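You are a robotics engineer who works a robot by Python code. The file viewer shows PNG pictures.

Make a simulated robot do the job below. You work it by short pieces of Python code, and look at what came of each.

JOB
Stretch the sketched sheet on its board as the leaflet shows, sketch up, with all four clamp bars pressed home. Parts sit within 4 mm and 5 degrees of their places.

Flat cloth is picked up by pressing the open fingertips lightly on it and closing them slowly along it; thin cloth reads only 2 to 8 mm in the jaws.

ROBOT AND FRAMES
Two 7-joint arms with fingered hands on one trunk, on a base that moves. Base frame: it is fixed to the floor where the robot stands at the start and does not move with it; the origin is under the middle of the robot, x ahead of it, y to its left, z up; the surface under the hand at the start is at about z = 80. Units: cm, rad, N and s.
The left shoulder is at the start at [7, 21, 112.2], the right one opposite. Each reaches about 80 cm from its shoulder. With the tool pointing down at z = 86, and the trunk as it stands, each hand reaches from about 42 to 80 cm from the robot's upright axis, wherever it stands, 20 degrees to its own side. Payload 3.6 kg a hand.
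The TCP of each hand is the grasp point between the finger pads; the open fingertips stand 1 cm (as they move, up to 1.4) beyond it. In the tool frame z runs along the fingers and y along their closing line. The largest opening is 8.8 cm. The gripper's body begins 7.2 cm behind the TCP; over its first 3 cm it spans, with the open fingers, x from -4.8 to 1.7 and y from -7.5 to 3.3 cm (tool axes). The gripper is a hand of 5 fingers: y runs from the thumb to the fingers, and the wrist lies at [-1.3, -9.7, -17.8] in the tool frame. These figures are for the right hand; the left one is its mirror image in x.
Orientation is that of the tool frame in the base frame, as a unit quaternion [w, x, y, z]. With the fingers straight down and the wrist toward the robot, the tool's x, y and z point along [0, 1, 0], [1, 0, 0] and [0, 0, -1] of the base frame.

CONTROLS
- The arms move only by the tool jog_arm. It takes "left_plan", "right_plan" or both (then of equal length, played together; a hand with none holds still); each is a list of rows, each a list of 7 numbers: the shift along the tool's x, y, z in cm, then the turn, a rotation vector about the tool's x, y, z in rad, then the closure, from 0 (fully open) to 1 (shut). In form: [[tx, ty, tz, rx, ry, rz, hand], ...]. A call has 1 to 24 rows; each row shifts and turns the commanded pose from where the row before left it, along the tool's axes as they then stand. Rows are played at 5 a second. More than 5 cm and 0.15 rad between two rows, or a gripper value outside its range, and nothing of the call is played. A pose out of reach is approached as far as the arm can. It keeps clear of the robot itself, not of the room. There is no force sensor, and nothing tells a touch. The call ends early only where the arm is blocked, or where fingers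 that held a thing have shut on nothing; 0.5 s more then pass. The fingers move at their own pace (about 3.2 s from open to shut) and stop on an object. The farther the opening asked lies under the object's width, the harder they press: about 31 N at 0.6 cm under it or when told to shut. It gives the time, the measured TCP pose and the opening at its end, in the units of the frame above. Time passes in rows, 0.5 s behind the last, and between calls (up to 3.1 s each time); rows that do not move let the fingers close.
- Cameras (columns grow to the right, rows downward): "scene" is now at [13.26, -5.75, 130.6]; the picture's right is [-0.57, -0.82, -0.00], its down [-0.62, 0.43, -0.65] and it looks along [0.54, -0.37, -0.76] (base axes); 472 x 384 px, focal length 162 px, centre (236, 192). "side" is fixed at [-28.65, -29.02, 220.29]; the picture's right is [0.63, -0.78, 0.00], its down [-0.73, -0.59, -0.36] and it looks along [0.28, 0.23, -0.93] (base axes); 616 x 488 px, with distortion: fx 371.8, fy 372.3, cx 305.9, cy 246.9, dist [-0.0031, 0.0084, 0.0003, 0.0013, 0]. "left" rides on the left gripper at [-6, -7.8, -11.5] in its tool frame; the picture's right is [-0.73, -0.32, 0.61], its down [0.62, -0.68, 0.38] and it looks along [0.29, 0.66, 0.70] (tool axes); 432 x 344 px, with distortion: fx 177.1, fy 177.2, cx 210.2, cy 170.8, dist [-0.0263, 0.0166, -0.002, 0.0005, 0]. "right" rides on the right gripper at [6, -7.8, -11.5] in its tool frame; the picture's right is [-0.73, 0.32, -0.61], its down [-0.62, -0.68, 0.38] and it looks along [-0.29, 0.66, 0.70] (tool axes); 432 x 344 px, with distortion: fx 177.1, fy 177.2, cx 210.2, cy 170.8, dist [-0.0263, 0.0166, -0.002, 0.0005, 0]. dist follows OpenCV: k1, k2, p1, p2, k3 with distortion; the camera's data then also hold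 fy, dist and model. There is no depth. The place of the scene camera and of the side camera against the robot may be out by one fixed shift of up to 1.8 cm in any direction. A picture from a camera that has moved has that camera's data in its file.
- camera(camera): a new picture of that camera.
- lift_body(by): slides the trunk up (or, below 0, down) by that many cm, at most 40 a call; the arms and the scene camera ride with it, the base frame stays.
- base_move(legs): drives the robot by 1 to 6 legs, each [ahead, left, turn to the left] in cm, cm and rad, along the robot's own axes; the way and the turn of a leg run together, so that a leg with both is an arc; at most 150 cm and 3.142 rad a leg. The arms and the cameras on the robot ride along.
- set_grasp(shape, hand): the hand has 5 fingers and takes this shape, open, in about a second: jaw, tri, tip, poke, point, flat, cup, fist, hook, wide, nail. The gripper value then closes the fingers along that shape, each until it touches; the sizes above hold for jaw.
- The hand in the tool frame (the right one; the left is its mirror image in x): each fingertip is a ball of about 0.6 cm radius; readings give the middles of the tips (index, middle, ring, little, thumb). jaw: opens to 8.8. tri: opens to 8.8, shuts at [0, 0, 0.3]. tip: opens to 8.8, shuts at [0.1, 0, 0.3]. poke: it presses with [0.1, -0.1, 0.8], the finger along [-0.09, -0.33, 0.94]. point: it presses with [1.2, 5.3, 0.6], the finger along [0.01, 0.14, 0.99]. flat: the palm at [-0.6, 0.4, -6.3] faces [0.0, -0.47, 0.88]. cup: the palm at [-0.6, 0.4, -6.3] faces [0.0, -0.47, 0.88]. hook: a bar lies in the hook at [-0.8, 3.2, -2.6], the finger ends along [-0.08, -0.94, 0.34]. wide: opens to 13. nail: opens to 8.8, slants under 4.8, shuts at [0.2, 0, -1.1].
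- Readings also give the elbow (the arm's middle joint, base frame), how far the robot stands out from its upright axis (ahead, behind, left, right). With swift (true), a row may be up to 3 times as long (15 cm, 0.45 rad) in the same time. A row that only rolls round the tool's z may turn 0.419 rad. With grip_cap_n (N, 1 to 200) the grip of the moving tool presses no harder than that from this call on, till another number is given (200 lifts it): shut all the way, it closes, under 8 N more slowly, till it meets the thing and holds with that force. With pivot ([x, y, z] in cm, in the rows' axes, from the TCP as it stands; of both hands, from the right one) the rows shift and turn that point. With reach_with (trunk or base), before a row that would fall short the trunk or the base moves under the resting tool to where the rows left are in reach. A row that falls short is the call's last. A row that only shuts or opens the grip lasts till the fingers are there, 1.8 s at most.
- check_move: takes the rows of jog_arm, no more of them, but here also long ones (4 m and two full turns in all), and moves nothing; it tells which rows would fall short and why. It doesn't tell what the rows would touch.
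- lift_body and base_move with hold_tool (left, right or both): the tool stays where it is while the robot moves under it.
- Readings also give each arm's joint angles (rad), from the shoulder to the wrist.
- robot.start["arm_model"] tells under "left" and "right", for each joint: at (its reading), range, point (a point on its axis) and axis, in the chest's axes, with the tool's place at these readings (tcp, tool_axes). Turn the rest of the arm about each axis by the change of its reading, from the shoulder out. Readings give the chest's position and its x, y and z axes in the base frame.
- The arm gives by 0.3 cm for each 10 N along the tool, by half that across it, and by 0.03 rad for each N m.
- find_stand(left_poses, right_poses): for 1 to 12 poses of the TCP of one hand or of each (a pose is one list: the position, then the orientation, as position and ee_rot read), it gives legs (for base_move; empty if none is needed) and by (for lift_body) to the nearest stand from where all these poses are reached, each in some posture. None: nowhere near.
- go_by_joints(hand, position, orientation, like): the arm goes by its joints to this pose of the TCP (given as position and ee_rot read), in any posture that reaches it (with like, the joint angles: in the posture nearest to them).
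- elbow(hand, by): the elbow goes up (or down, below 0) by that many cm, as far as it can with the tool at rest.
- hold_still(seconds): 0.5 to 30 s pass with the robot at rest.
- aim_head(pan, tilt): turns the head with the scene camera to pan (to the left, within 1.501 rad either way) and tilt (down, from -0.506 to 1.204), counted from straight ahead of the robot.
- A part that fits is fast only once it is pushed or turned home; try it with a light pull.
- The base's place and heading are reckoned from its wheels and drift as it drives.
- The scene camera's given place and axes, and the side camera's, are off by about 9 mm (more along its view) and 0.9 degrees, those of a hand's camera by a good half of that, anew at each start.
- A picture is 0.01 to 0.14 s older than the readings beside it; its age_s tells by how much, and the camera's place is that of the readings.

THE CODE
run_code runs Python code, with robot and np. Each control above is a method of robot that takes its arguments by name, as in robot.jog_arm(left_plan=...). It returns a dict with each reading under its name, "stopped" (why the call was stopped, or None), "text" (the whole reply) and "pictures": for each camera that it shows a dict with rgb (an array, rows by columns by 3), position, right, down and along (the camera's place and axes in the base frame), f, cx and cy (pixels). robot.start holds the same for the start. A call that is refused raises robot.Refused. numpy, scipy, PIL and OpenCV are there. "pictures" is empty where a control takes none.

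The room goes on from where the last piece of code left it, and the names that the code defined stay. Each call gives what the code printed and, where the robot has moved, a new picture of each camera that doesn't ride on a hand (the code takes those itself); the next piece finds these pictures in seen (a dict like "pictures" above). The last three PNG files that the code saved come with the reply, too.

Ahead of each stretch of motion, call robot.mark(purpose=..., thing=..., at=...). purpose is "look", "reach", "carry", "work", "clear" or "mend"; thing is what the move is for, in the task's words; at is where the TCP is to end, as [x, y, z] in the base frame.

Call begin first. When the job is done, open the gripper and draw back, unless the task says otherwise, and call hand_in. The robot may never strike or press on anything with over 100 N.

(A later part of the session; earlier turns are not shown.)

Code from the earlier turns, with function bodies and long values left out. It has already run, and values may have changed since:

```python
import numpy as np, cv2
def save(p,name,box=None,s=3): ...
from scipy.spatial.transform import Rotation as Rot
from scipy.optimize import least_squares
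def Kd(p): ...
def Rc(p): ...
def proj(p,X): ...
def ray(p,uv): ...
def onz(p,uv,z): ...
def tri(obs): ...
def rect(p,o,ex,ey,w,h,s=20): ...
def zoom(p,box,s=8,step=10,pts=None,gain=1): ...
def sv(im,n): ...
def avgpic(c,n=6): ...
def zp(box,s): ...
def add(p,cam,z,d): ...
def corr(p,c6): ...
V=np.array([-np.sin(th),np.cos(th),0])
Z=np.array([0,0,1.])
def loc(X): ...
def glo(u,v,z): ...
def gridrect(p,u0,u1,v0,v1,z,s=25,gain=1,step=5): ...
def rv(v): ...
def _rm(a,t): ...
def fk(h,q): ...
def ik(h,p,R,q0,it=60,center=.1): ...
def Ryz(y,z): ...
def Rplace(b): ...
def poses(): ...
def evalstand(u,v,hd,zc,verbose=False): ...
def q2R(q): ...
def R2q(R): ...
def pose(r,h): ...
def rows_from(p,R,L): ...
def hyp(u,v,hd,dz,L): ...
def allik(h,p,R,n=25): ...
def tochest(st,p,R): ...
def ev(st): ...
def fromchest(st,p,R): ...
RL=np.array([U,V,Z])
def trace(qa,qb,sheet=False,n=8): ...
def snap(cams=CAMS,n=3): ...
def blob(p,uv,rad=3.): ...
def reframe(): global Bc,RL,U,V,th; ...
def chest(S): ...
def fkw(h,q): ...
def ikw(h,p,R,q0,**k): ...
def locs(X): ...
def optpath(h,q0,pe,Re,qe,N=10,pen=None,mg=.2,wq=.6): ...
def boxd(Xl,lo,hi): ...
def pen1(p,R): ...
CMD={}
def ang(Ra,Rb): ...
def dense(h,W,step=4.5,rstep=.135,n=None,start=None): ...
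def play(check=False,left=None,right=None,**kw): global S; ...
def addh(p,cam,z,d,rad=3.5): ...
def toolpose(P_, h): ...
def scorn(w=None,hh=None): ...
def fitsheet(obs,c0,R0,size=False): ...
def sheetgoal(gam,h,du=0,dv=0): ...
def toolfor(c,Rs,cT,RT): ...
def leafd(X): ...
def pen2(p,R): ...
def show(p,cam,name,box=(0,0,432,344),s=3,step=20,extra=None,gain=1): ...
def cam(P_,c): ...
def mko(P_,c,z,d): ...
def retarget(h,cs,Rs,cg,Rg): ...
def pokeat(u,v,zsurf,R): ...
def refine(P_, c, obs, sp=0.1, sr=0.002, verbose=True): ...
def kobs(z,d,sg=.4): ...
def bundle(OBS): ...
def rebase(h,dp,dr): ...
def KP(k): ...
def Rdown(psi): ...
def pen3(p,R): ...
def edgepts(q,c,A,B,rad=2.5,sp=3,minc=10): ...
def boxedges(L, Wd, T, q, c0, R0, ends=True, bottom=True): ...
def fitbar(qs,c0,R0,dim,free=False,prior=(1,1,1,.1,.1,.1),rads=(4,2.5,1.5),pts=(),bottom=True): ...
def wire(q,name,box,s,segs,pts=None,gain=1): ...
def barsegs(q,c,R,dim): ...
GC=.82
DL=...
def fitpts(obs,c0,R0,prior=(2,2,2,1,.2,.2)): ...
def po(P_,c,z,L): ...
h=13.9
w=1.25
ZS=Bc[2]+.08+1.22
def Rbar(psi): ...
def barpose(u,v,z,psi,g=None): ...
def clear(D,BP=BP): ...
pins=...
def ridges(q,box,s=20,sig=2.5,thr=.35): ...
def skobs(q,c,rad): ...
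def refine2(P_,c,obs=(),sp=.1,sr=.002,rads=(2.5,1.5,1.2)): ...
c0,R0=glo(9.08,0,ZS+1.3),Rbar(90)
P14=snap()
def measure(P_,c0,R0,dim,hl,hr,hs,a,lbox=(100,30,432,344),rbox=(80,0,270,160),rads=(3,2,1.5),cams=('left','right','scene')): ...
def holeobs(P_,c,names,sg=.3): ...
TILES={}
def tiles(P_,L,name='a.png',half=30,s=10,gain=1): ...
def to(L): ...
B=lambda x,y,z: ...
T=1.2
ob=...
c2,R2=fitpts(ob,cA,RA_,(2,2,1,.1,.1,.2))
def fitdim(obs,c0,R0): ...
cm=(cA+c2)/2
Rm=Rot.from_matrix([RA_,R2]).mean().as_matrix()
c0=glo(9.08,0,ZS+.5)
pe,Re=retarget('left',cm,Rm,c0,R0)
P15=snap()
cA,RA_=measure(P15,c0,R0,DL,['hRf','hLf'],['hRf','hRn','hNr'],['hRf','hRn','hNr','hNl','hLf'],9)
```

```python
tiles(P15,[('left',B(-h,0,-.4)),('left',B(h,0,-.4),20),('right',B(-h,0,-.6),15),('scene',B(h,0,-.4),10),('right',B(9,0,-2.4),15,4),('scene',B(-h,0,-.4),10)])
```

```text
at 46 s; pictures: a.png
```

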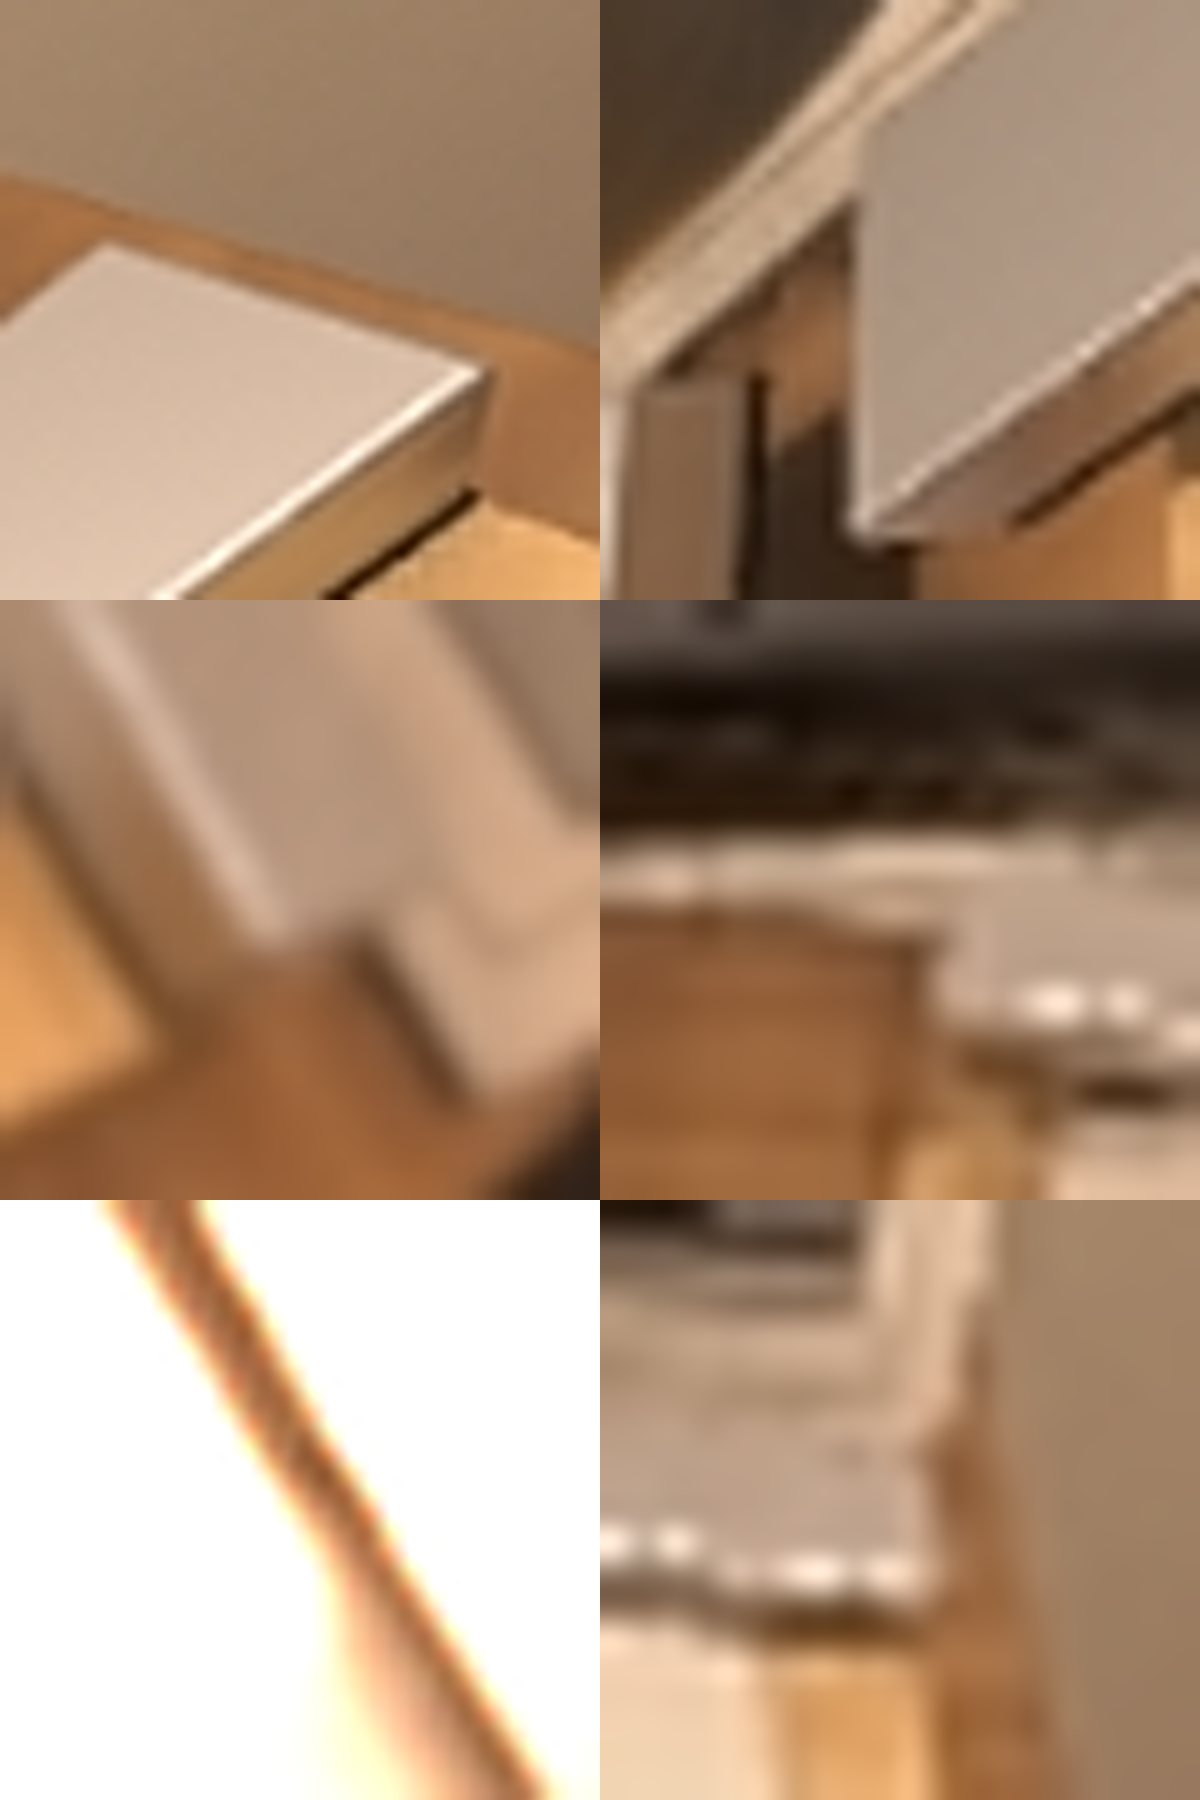

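```python
ob=to([((-h,-w,0),(106,241)),((-h,w,0),(496,374)),((-h,w,-T),(478,498)),((h,w,0),(854,546)),((h,-w,0),(858,152)),((h,w,-T),(1015,530)),((-h,w,0),(272,965)),((-h,-w,0),(455,890)),((-h,w,-T),(185,1040)),((-h,w,0),(935,1585)),((h,w,0),(930,1000))])
c2,R2=fitpts(ob,cA,RA_,(2,2,1,.1,.1,.2));print([loc(x).round(2) for x in pins(c2,R2,9)])
c3,R3=fitdim(ob,cA,RA_)
c4,R4=fitbar([(c,cam(P15,c)) for c in('left','right','scene')],c2,R2,DL,rads=(1.5,1.2),pts=ob);print([loc(x).round(2) for x in pins(c4,R4,9)])
```

```text
res [ 0.3 -0.   0.4 -1.2 -1.   0.4 -0.4  0.4  0.3 -0.7  0.4  0.2 -0.2 -0.1 -0.2 -0.5 -1.8  0.1  0.4  0.5  0.2 -0.2]
top centre [ 9.036 -0.083 83.887] axis [-0.005  0.999  0.044] up [ 0.001 -0.044  0.999]
[array([ 9.08, -9.02, 82.28]), array([ 9.08, -8.97, 81.1 ]), array([ 8.99,  8.96, 83.06]), array([ 8.99,  9.01, 81.88])]
res [ 0.3  0.1  0.4 -0.5 -0.9 -0.5  0.   0.4  0.5 -0.5 -0.4  0.1 -0.5  0.1 -0.3 -0.4 -1.4 -0.1  0.3  0.6 -0.3 -0.1]
top centre [ 9.069  0.019 83.798] axis [-0.002  0.999  0.039] up [-0.013 -0.039  0.999] [28.002  2.505  1.08 ]
edges [('l', 0, 22, -0.32), ('l', 1, 10, -0.55), ('l', 2, 29, -0.11), ('l', 3, 6, 0.3), ('l', 4, 27, -0.09), ('r', 0, 10, -0.33), ('r', 1, 2, -0.25), ('r', 2, 25, 0.25), ('r', 4, 26, -0.35), ('s', 0, 14, 0.1), ('s', 1, 3, -0.04), ('s', 2, 21, 0.45), ('s', 3, 2, 0.0), ('s', 4, 16, 0.37)]
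top centre [ 9.075 -0.101 83.899] axis [-0.004  0.999  0.046] up [-0.013 -0.046  0.999] dim [27.8   2.53  1.22] sd [0.006 0.014 0.009 0.001 0.005 0.001]
[array([ 9.13, -9.03, 82.26]), array([ 9.14, -8.98, 81.08]), array([ 9.05,  8.95, 83.1 ]), array([ 9.07,  9.  , 81.92])]
at 46 s; pictures: none, as the robot has not moved
```

```python
def about(h_,piv,rotv,d=(0,0,0)):
    p,R,g=CMD[h_];dR=rv(RL.T@np.array(rotv,float));return (piv+dR@(p-piv)+RL.T@np.array(d,float),dR@R,g)
robot.mark(purpose='work',thing='long clamp bar',at=[float(x) for x in CMD['left'][0]-.5*Z])
D=[about('left',KP('hFr'),(0,0,-.004*i),(0,0,-.05*i)) for i in(1,2,3)]
play(left=D);P16=snap()
cA,RA_=measure(P16,c2-Z*.15,Rot.from_matrix([R2,R0]).mean().as_matrix(),DL,['hRf','hLf'],['hRf','hRn','hNr'],['hRf','hRn','hNr','hNl','hLf'],9)
tiles(P16,[('left',B(-h,0,-.4)),('left',B(h,0,-.4),20),('right',B(-h,0,-.6),15),('scene',B(h,0,-.4),10)],'c.png')
```

```text
3 rows; t 47.0 stopped: None chest z 112.23 []
left at [ 9.27 -0.32 83.73] err [-0.07 -0.06 -0.11] rot err [ 0.005  0.005 -0.002] w 1.86 q [1.415, 0.126, -1.691, 1.211, 0.827, -1.14, 1.309] 
  tips [[-0.52, 1.52, 0.4], [0.86, 1.49, 0.35], [2.23, 1.51, 0.01], [3.6, 0.98, -0.98], [0.0, -1.81, 0.32]]
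left fix [ 0.091  0.08  -0.034  0.001 -0.     0.   ] pts [0.2 0.4] sketch (54, np.float64(0.17))
right fix [-0.019  0.096 -0.081 -0.001  0.001  0.   ] pts [-0.2  0.4 -0.6  0.3  0.3  0.4] sketch (159, np.float64(0.08))
edges [('l', 0, 24, -0.11), ('l', 1, 10, -0.03), ('l', 2, 29, -0.12), ('l', 3, 6, 0.27), ('l', 4, 30, 0.16), ('r', 0, 20, -0.67), ('r', 1, 3, -0.25), ('r', 2, 22, 0.2), ('r', 4, 26, -0.58), ('s', 0, 17, -0.11), ('s', 1, 3, -0.0), ('s', 2, 22, 0.48), ('s', 3, 3, 0.09), ('s', 4, 11, 0.23)]
top centre [ 9.135 -0.055 83.712] axis [0.001 1.    0.016] up [-0.038 -0.016  0.999] dim [27.8   2.53  1.22] sd [0.009 0.023 0.013 0.002 0.005 0.001]
pin tips [array([ 9.21, -9.01, 81.17]), array([ 9.24,  8.98, 81.46])]
at 47 s; pictures: scene, side, a.png, b.png, c.png
```

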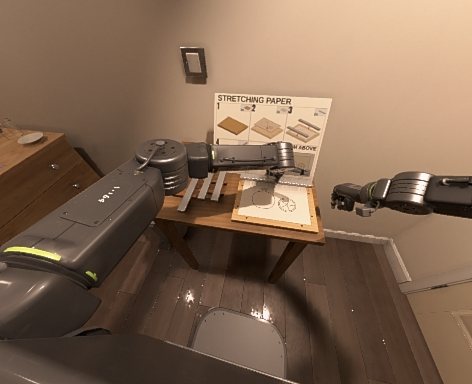

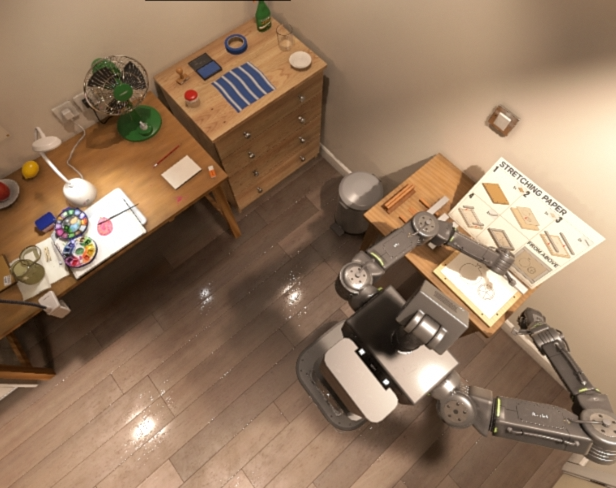

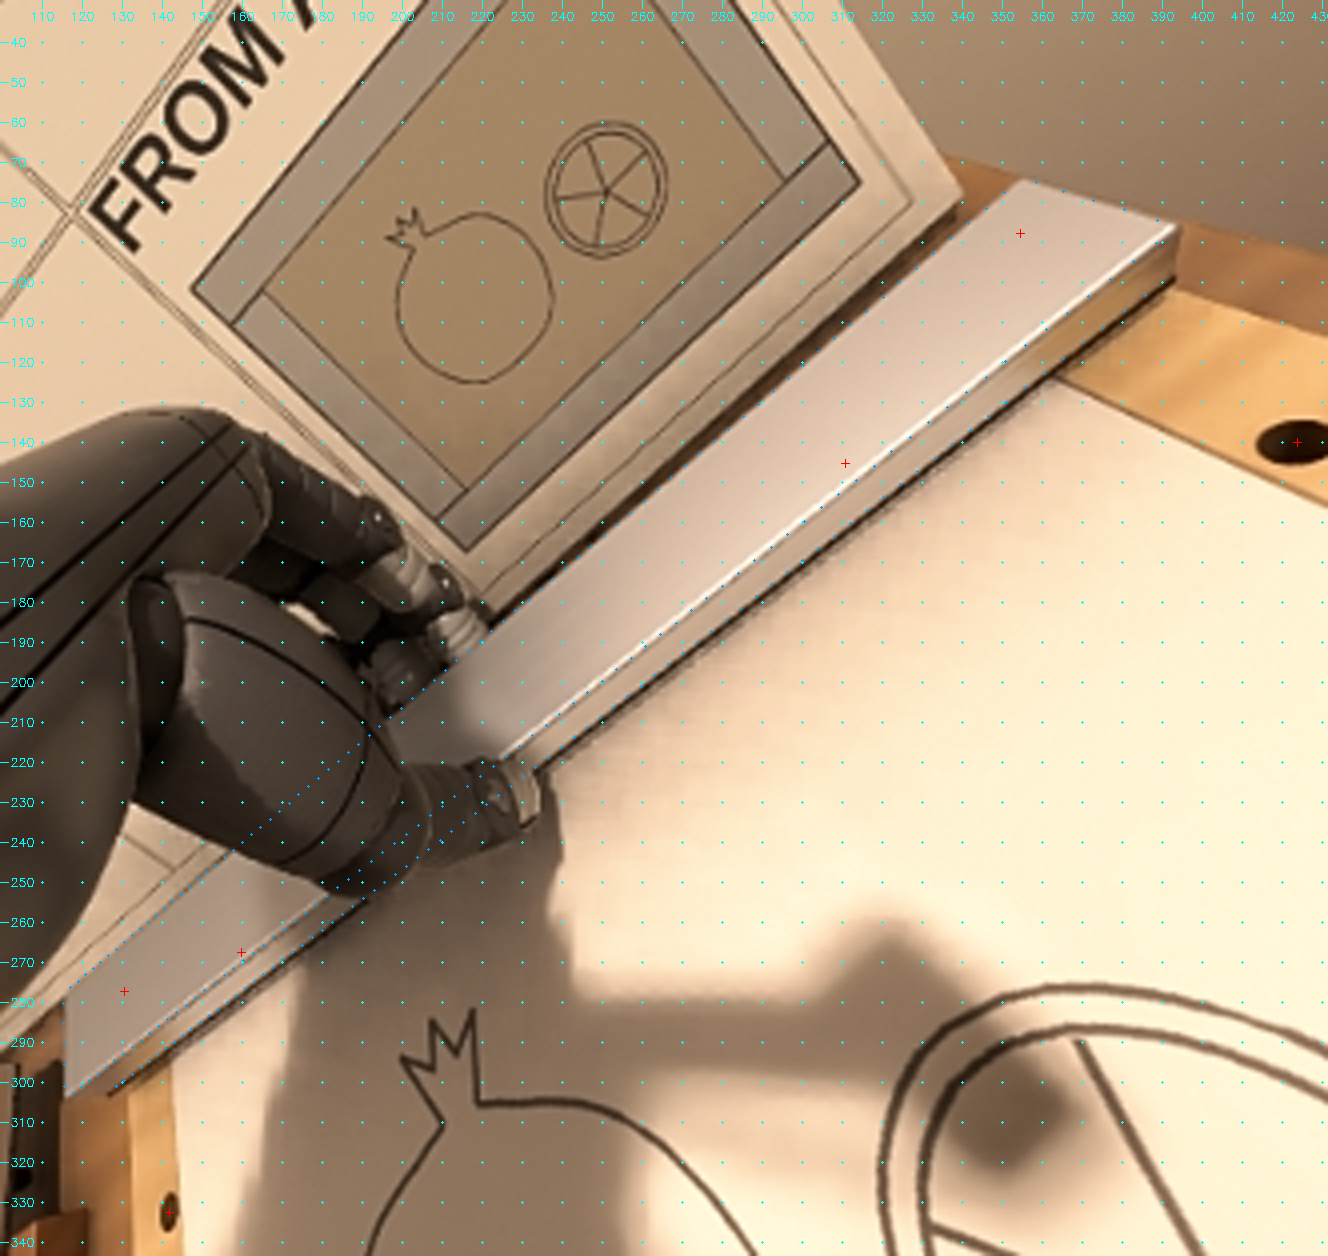

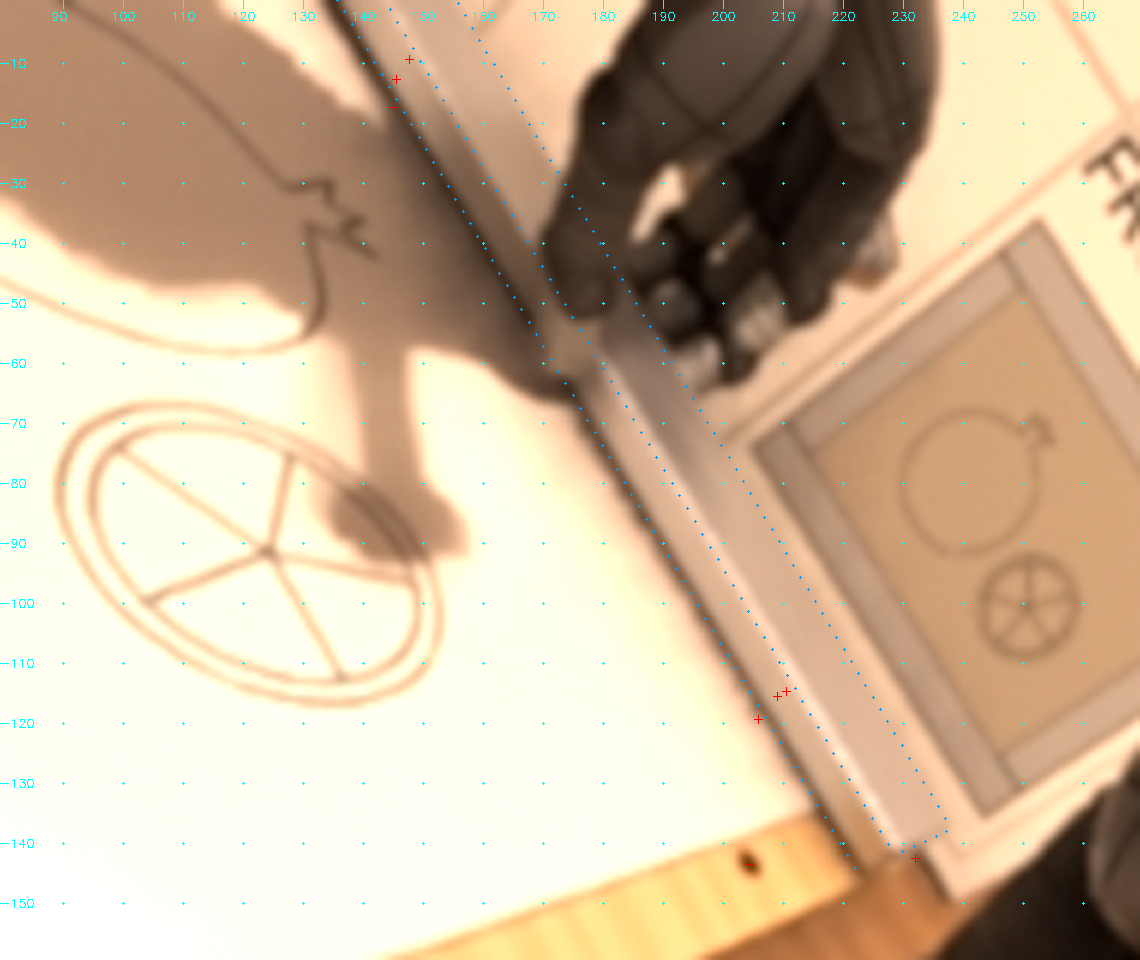

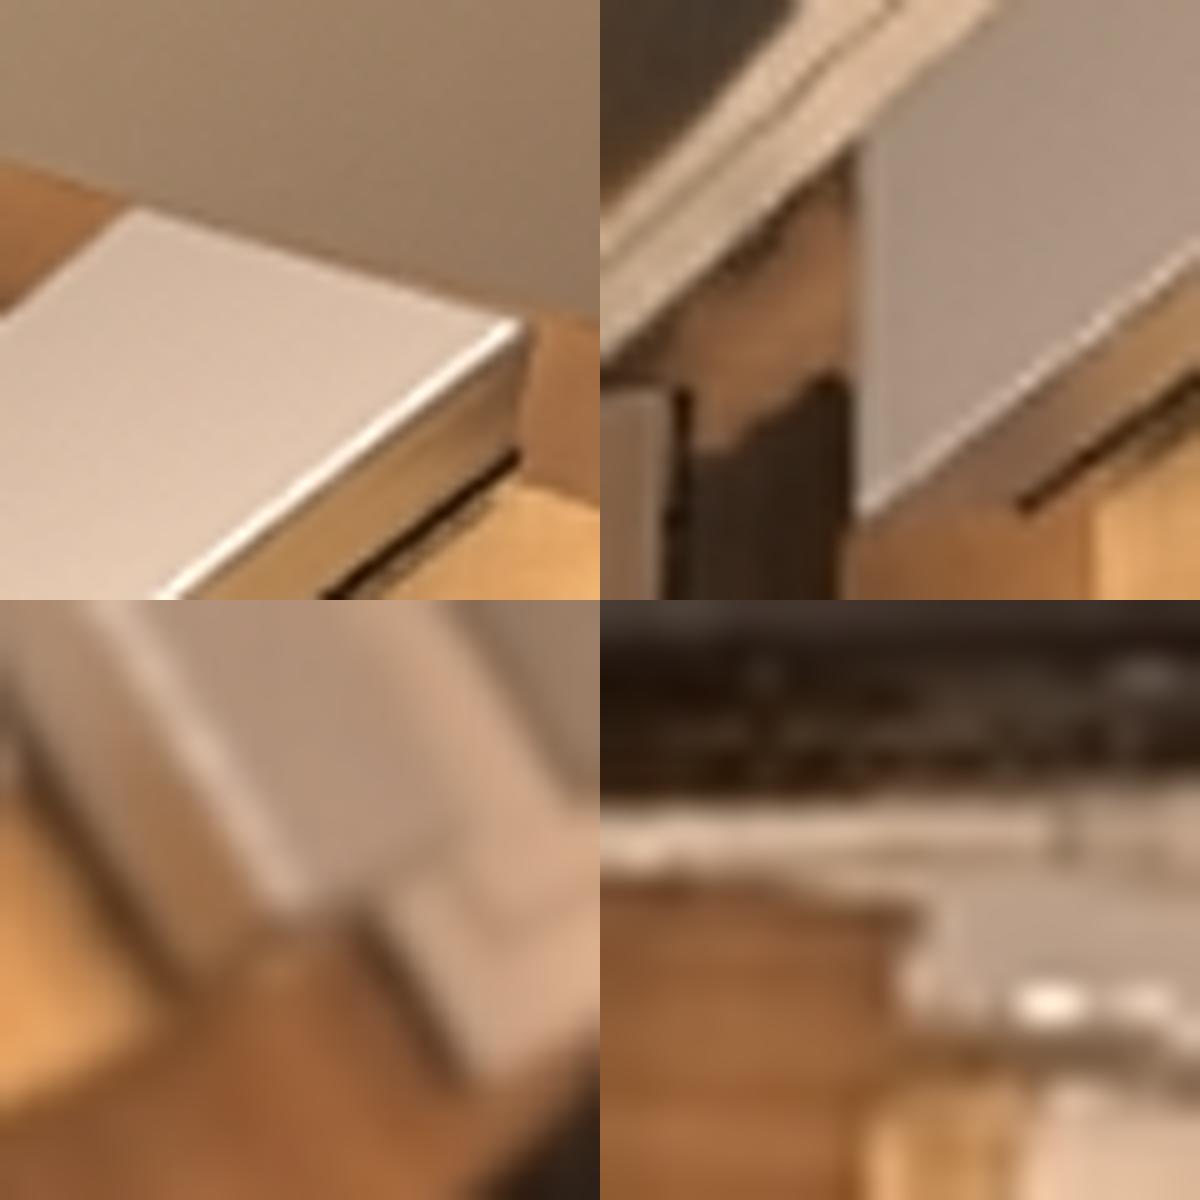

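```python
pc=CMD['left'][0].copy()
D=[about('left',pc,(-.012*min(1,i/2),0,.003*min(1,i/2)),(-.03,0,-.22*i)) for i in(1,2,3,4,5)]
robot.mark(purpose='work',thing='long clamp bar',at=[float(x) for x in D[-1][0]])
play(left=D);P17=snap()
cA,RA_=measure(P17,glo(9.08,0,ZS),R0,DL,['hRf','hLf'],['hRf','hRn','hNr'],['hRf','hRn','hNr','hNl','hLf'],9,rads=(2,1.5,1.2))
tiles(P17,[('left',B(-h,0,-.4)),('left',B(h,0,-.4),20),('right',B(-h,0,-.6),15),('scene',B(h,0,-.4),10)],'c.png')
```

```text
5 rows; t 48.7 stopped: None chest z 112.27 []
left at [ 9.28 -0.31 83.26] err [-0.03 -0.05  0.52] rot err [ 0.004 -0.003 -0.002] w 1.76 q [1.4, 0.129, -1.688, 1.201, 0.815, -1.119, 1.312] 
  tips [[-0.63, 1.5, 0.35], [0.86, 1.49, 0.35], [2.23, 1.51, 0.01], [3.6, 0.98, -0.98], [0.0, -1.81, 0.32]]
left fix [ 0.051  0.054 -0.043 -0.001 -0.001 -0.001] pts [ 0.3 -0.2] sketch (51, np.float64(0.23))
right fix [-0.074  0.021 -0.064 -0.001  0.001 -0.   ] pts [-0.   0.5 -0.6  0.2  0.3  0.2] sketch (159, np.float64(0.08))
edges [('l', 0, 24, -0.09), ('l', 1, 10, -0.0), ('l', 2, 29, -0.11), ('l', 3, 6, -0.07), ('l', 4, 21, 0.11), ('r', 0, 8, -0.45), ('r', 1, 3, -0.22), ('r', 2, 28, 0.03), ('r', 4, 32, 0.25), ('s', 0, 19, -0.23), ('s', 1, 3, 0.22), ('s', 2, 22, 0.31), ('s', 3, 3, 0.17), ('s', 4, 21, 0.37)]
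top centre [ 9.191 -0.001 83.315] axis [0.    1.    0.006] up [-0.024 -0.006  1.   ] dim [27.8   2.53  1.22] sd [0.009 0.02  0.011 0.002 0.005 0.001]
pin tips [array([ 9.24, -8.99, 80.87]), array([ 9.25,  9.01, 80.97])]
at 49 s; pictures: scene, side, a.png, b.png, c.png
```

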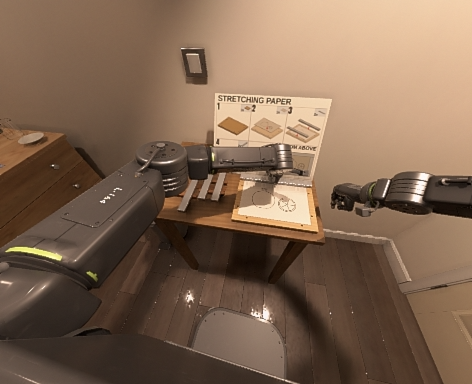

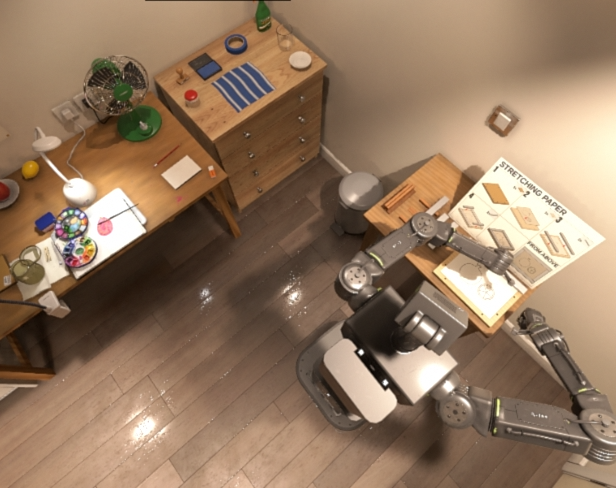

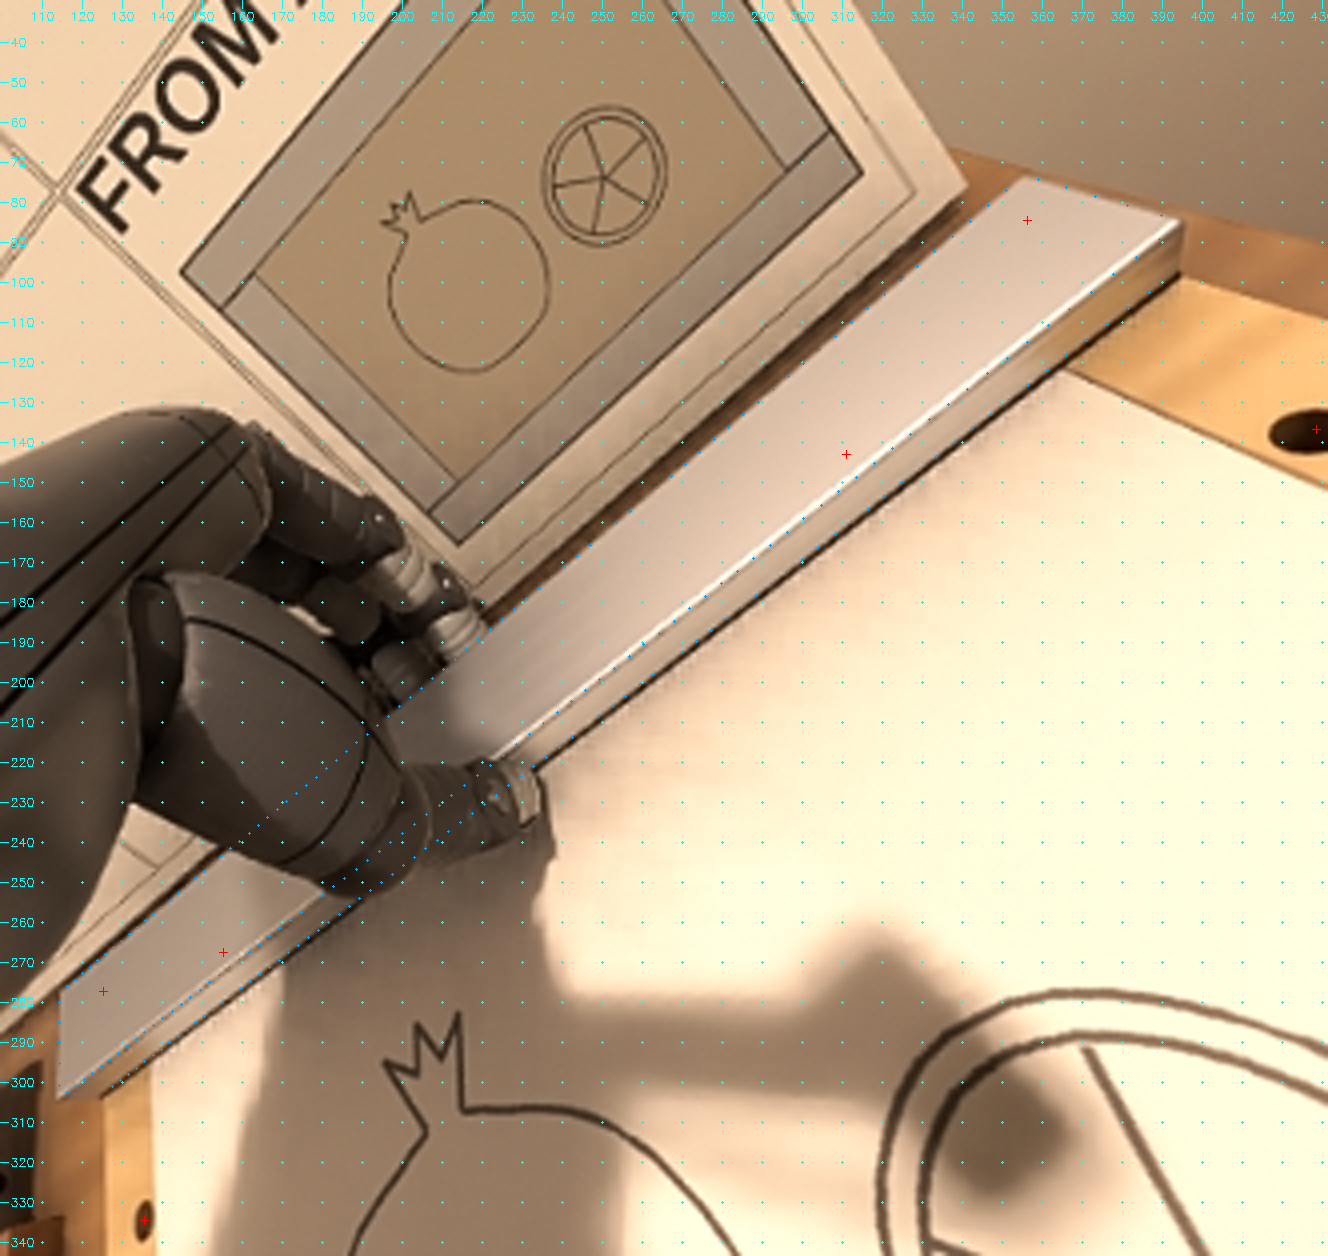

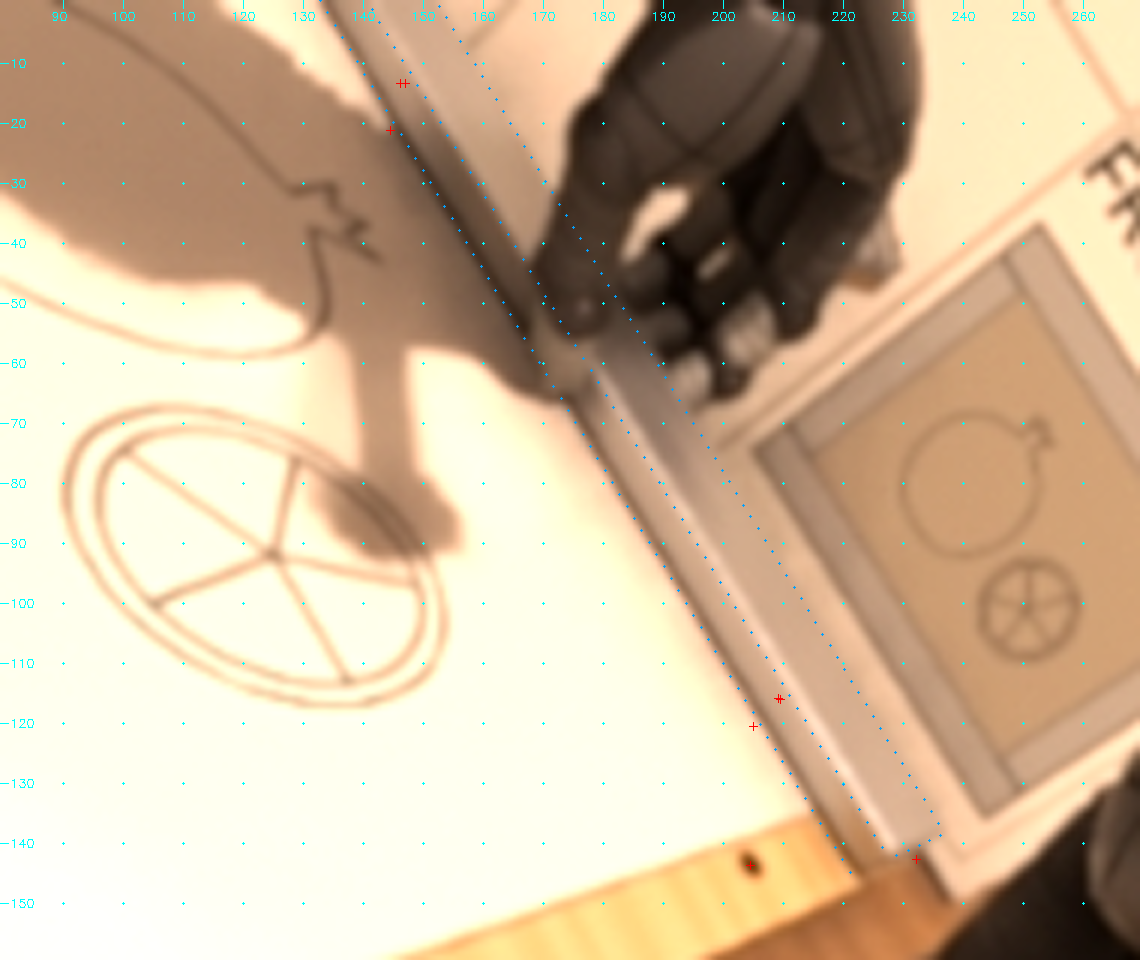

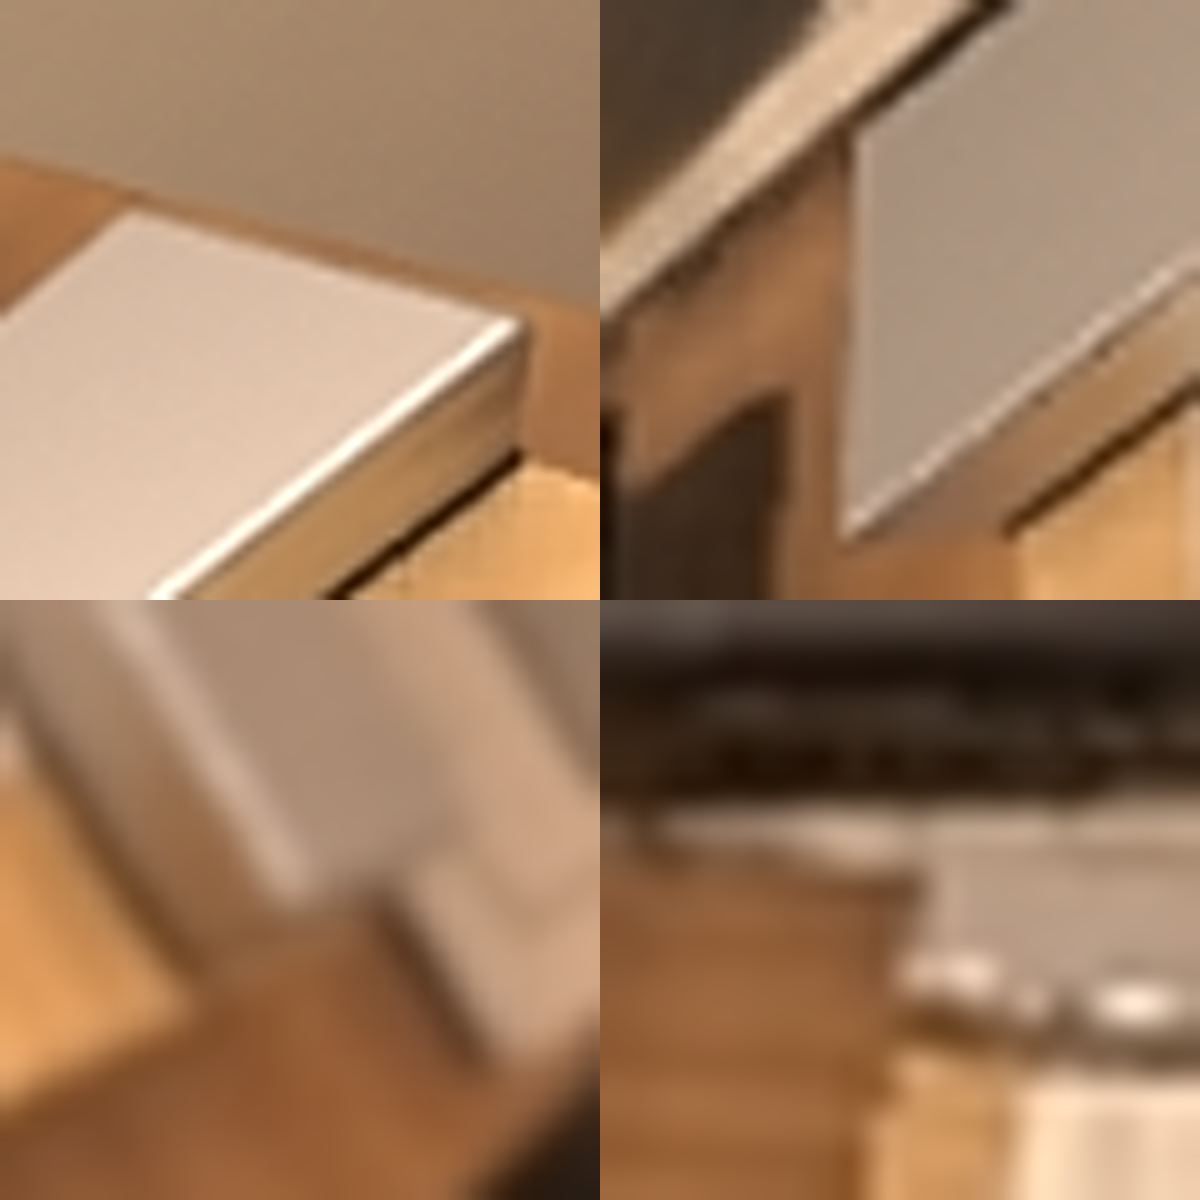

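```python
p_,R_,g_=CMD['left']
D=[(p_-Z*z,R_,g_) for z in(.2,.4,.6)]
robot.mark(purpose='work',thing='long clamp bar',at=[float(x) for x in D[-1][0]])
play(left=D);P18=snap()
cA,RA_=measure(P18,glo(9.08,0,ZS-.08),R0,DL,['hRf','hLf'],['hRf','hRn','hNr'],['hRf','hRn','hNr','hNl','hLf'],9,rads=(2,1.5,1.2))
def endviews(Ps,uc,name='c.png',half=14,sgn=-1):
    # the bar's near face, straightened, at both ends
    rows=[np.hstack([rect(cam(P_,'left'),glo(uc+sgn*1.25,v1,84),-V,-Z,5,2.6,100) for v1 in(15,-10)]) for P_ in Ps];sv(np.vstack(rows),name)
endviews([P15,P16,P17,P18],9.1,'b.png')
```

```text
3 rows; t 49.6 stopped: None chest z 112.27 []
left at [ 9.31 -0.34 83.13] err [-0.01 -0.09  0.99] rot err [-0.     0.001 -0.003] w 1.9 q [1.395, 0.124, -1.686, 1.189, 0.815, -1.112, 1.307] 
  tips [[-0.55, 1.48, 0.36], [1.0, 1.5, 0.25], [2.35, 1.48, -0.11], [3.6, 0.98, -0.98], [0.13, -1.77, 0.32]]
left fix [ 0.073 -0.059 -0.051 -0.001 -0.001 -0.   ] pts [ 0.2 -0.2] sketch (52, np.float64(0.26))
right fix [-0.054 -0.004 -0.001 -0.001  0.    -0.   ] pts [-0.   0.3 -0.8 -0.   0.4  0.2] sketch (158, np.float64(0.08))
edges [('l', 0, 22, -0.12), ('l', 1, 10, 0.04), ('l', 2, 29, -0.13), ('l', 3, 6, -0.12), ('l', 4, 21, 0.12), ('r', 0, 9, -0.45), ('r', 1, 3, -0.45), ('r', 2, 26, 0.0), ('r', 4, 32, 0.32), ('s', 0, 13, -0.18), ('s', 1, 3, 0.2), ('s', 2, 23, 0.35), ('s', 3, 3, 0.0), ('s', 4, 19, 0.45)]
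top centre [ 9.18  -0.024 83.326] axis [-0.001  1.     0.007] up [-0.027 -0.007  1.   ] dim [27.8   2.53  1.22] sd [0.009 0.021 0.011 0.002 0.005 0.001]
pin tips [array([ 9.25, -9.01, 80.86]), array([ 9.24,  8.99, 80.99])]
at 50 s; pictures: scene, side, a.png, b.png
```

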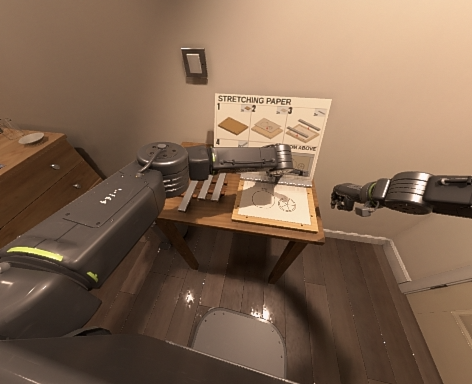

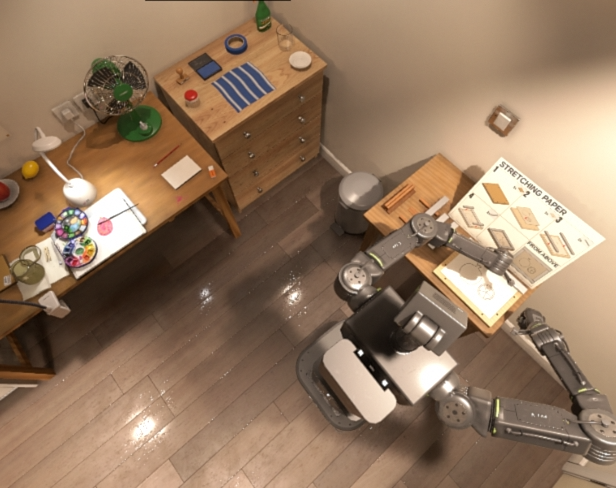

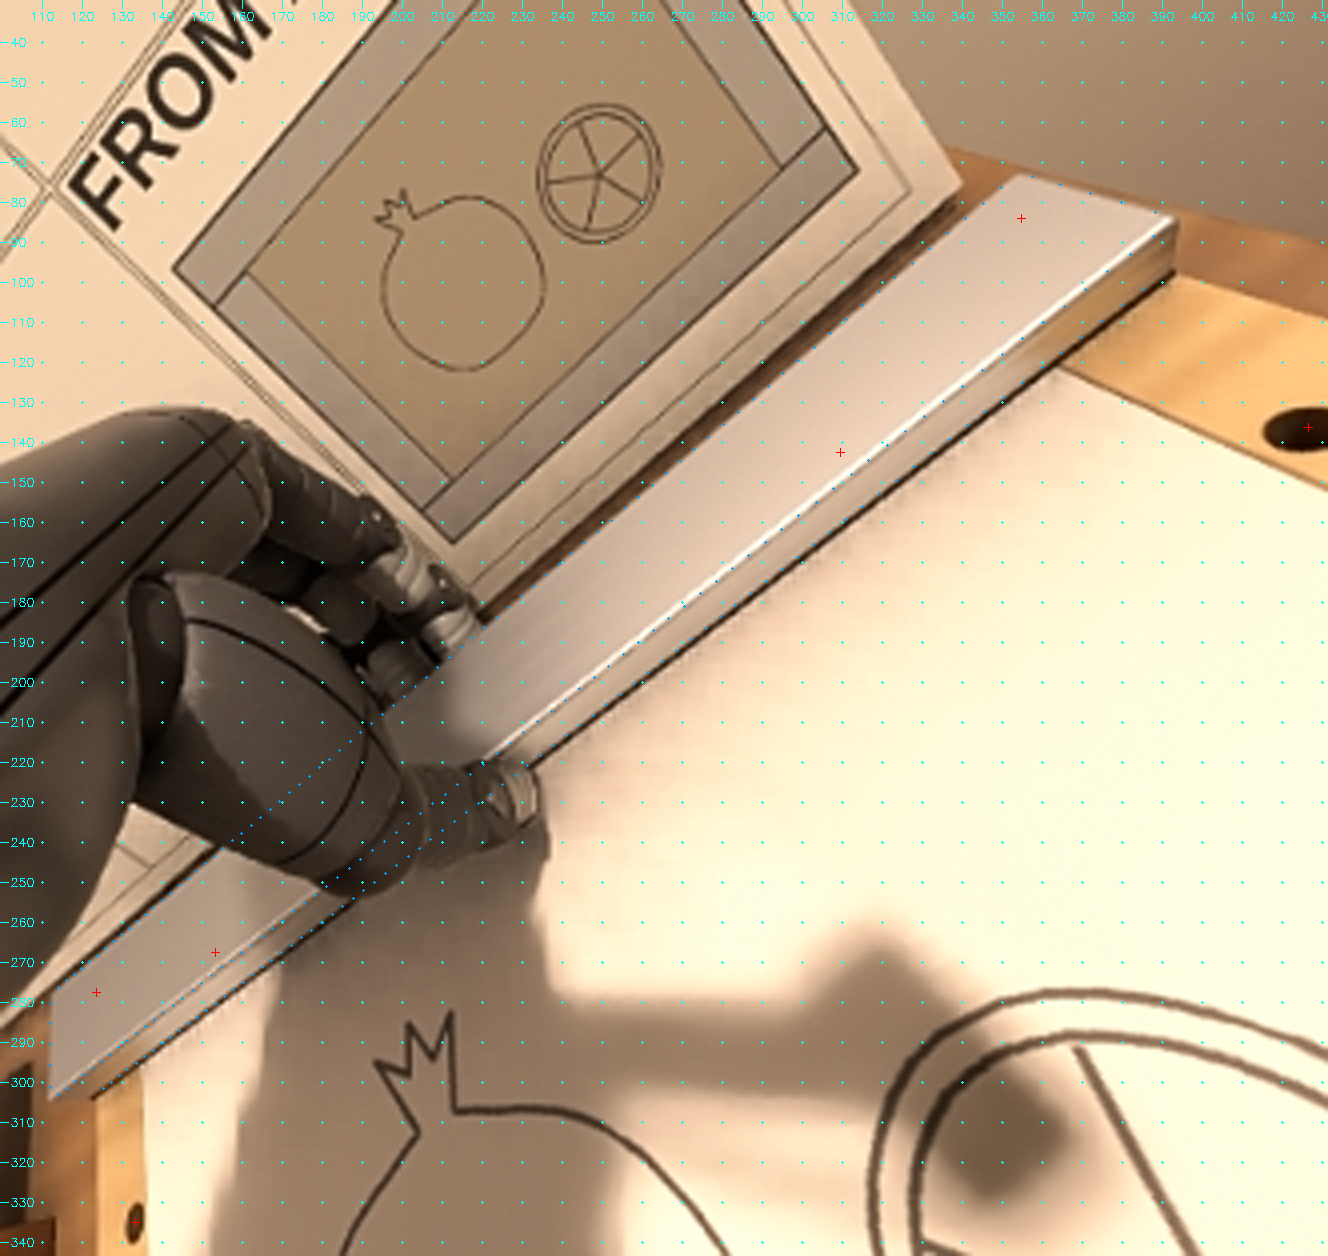

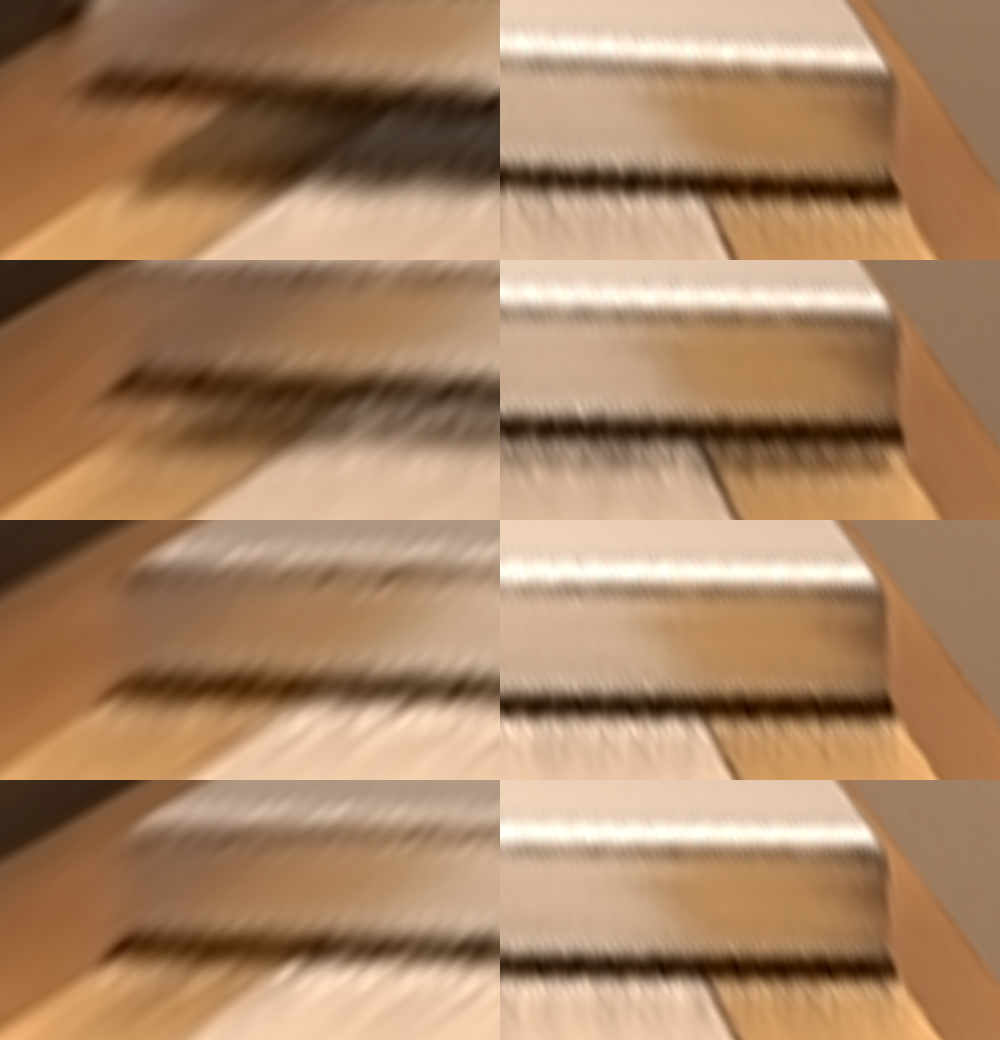

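```python
p_,R_,g_=CMD['left']
D=[(p_+Z*z,R_,g_) for z in(.5,1.,1.3,1.55)]
robot.mark(purpose='work',thing='long clamp bar',at=[float(x) for x in D[-1][0]])
play(left=D);P19=snap()
cA,RA_=measure(P19,glo(9.1,0,ZS),R0,DL,['hRf','hLf'],['hRf','hRn','hNr'],['hRf','hRn','hNr','hNl','hLf'],9,rads=(3,1.5,1.2))
endviews([P16,P18,P19],9.1,'c.png')
```

```text
4 rows; t 51.0 stopped: None chest z 112.31 []
left at [ 9.36 -0.28 83.43] err [ 0.04 -0.03 -0.26] rot err [ 0.007  0.003 -0.002] w 1.84 q [1.401, 0.133, -1.679, 1.216, 0.813, -1.133, 1.312] 
  tips [[-0.55, 1.48, 0.36], [0.89, 1.61, 0.32], [2.33, 1.63, -0.04], [3.6, 0.98, -0.98], [-0.03, -1.8, 0.18]]
left fix [ 0.059  0.073  0.027 -0.001 -0.001 -0.   ] pts [ 0.4 -0.2] sketch (52, np.float64(0.16))
right fix [ 0.029  0.04   0.057 -0.     0.001  0.001] pts [-0.6  1.   0.2  0.4  0.6 -0.1] sketch (160, np.float64(0.1))
edges [('l', 0, 22, -0.14), ('l', 1, 10, -0.01), ('l', 2, 29, -0.07), ('l', 3, 6, -0.1), ('l', 4, 20, 0.12), ('r', 0, 7, -0.42), ('r', 1, 2, -0.08), ('r', 2, 28, -0.02), ('r', 4, 33, 0.26), ('s', 0, 17, -0.29), ('s', 1, 3, 0.19), ('s', 2, 22, 0.3), ('s', 3, 3, 0.05), ('s', 4, 19, 0.15)]
top centre [ 9.175 -0.022 83.378] axis [-0.     1.     0.005] up [-0.032 -0.005  0.999] dim [27.8   2.53  1.22] sd [0.009 0.021 0.011 0.002 0.005 0.001]
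pin tips [array([ 9.25, -9.01, 80.93]), array([ 9.25,  8.99, 81.02])]
at 51 s; pictures: scene, side, a.png, b.png, c.png
```

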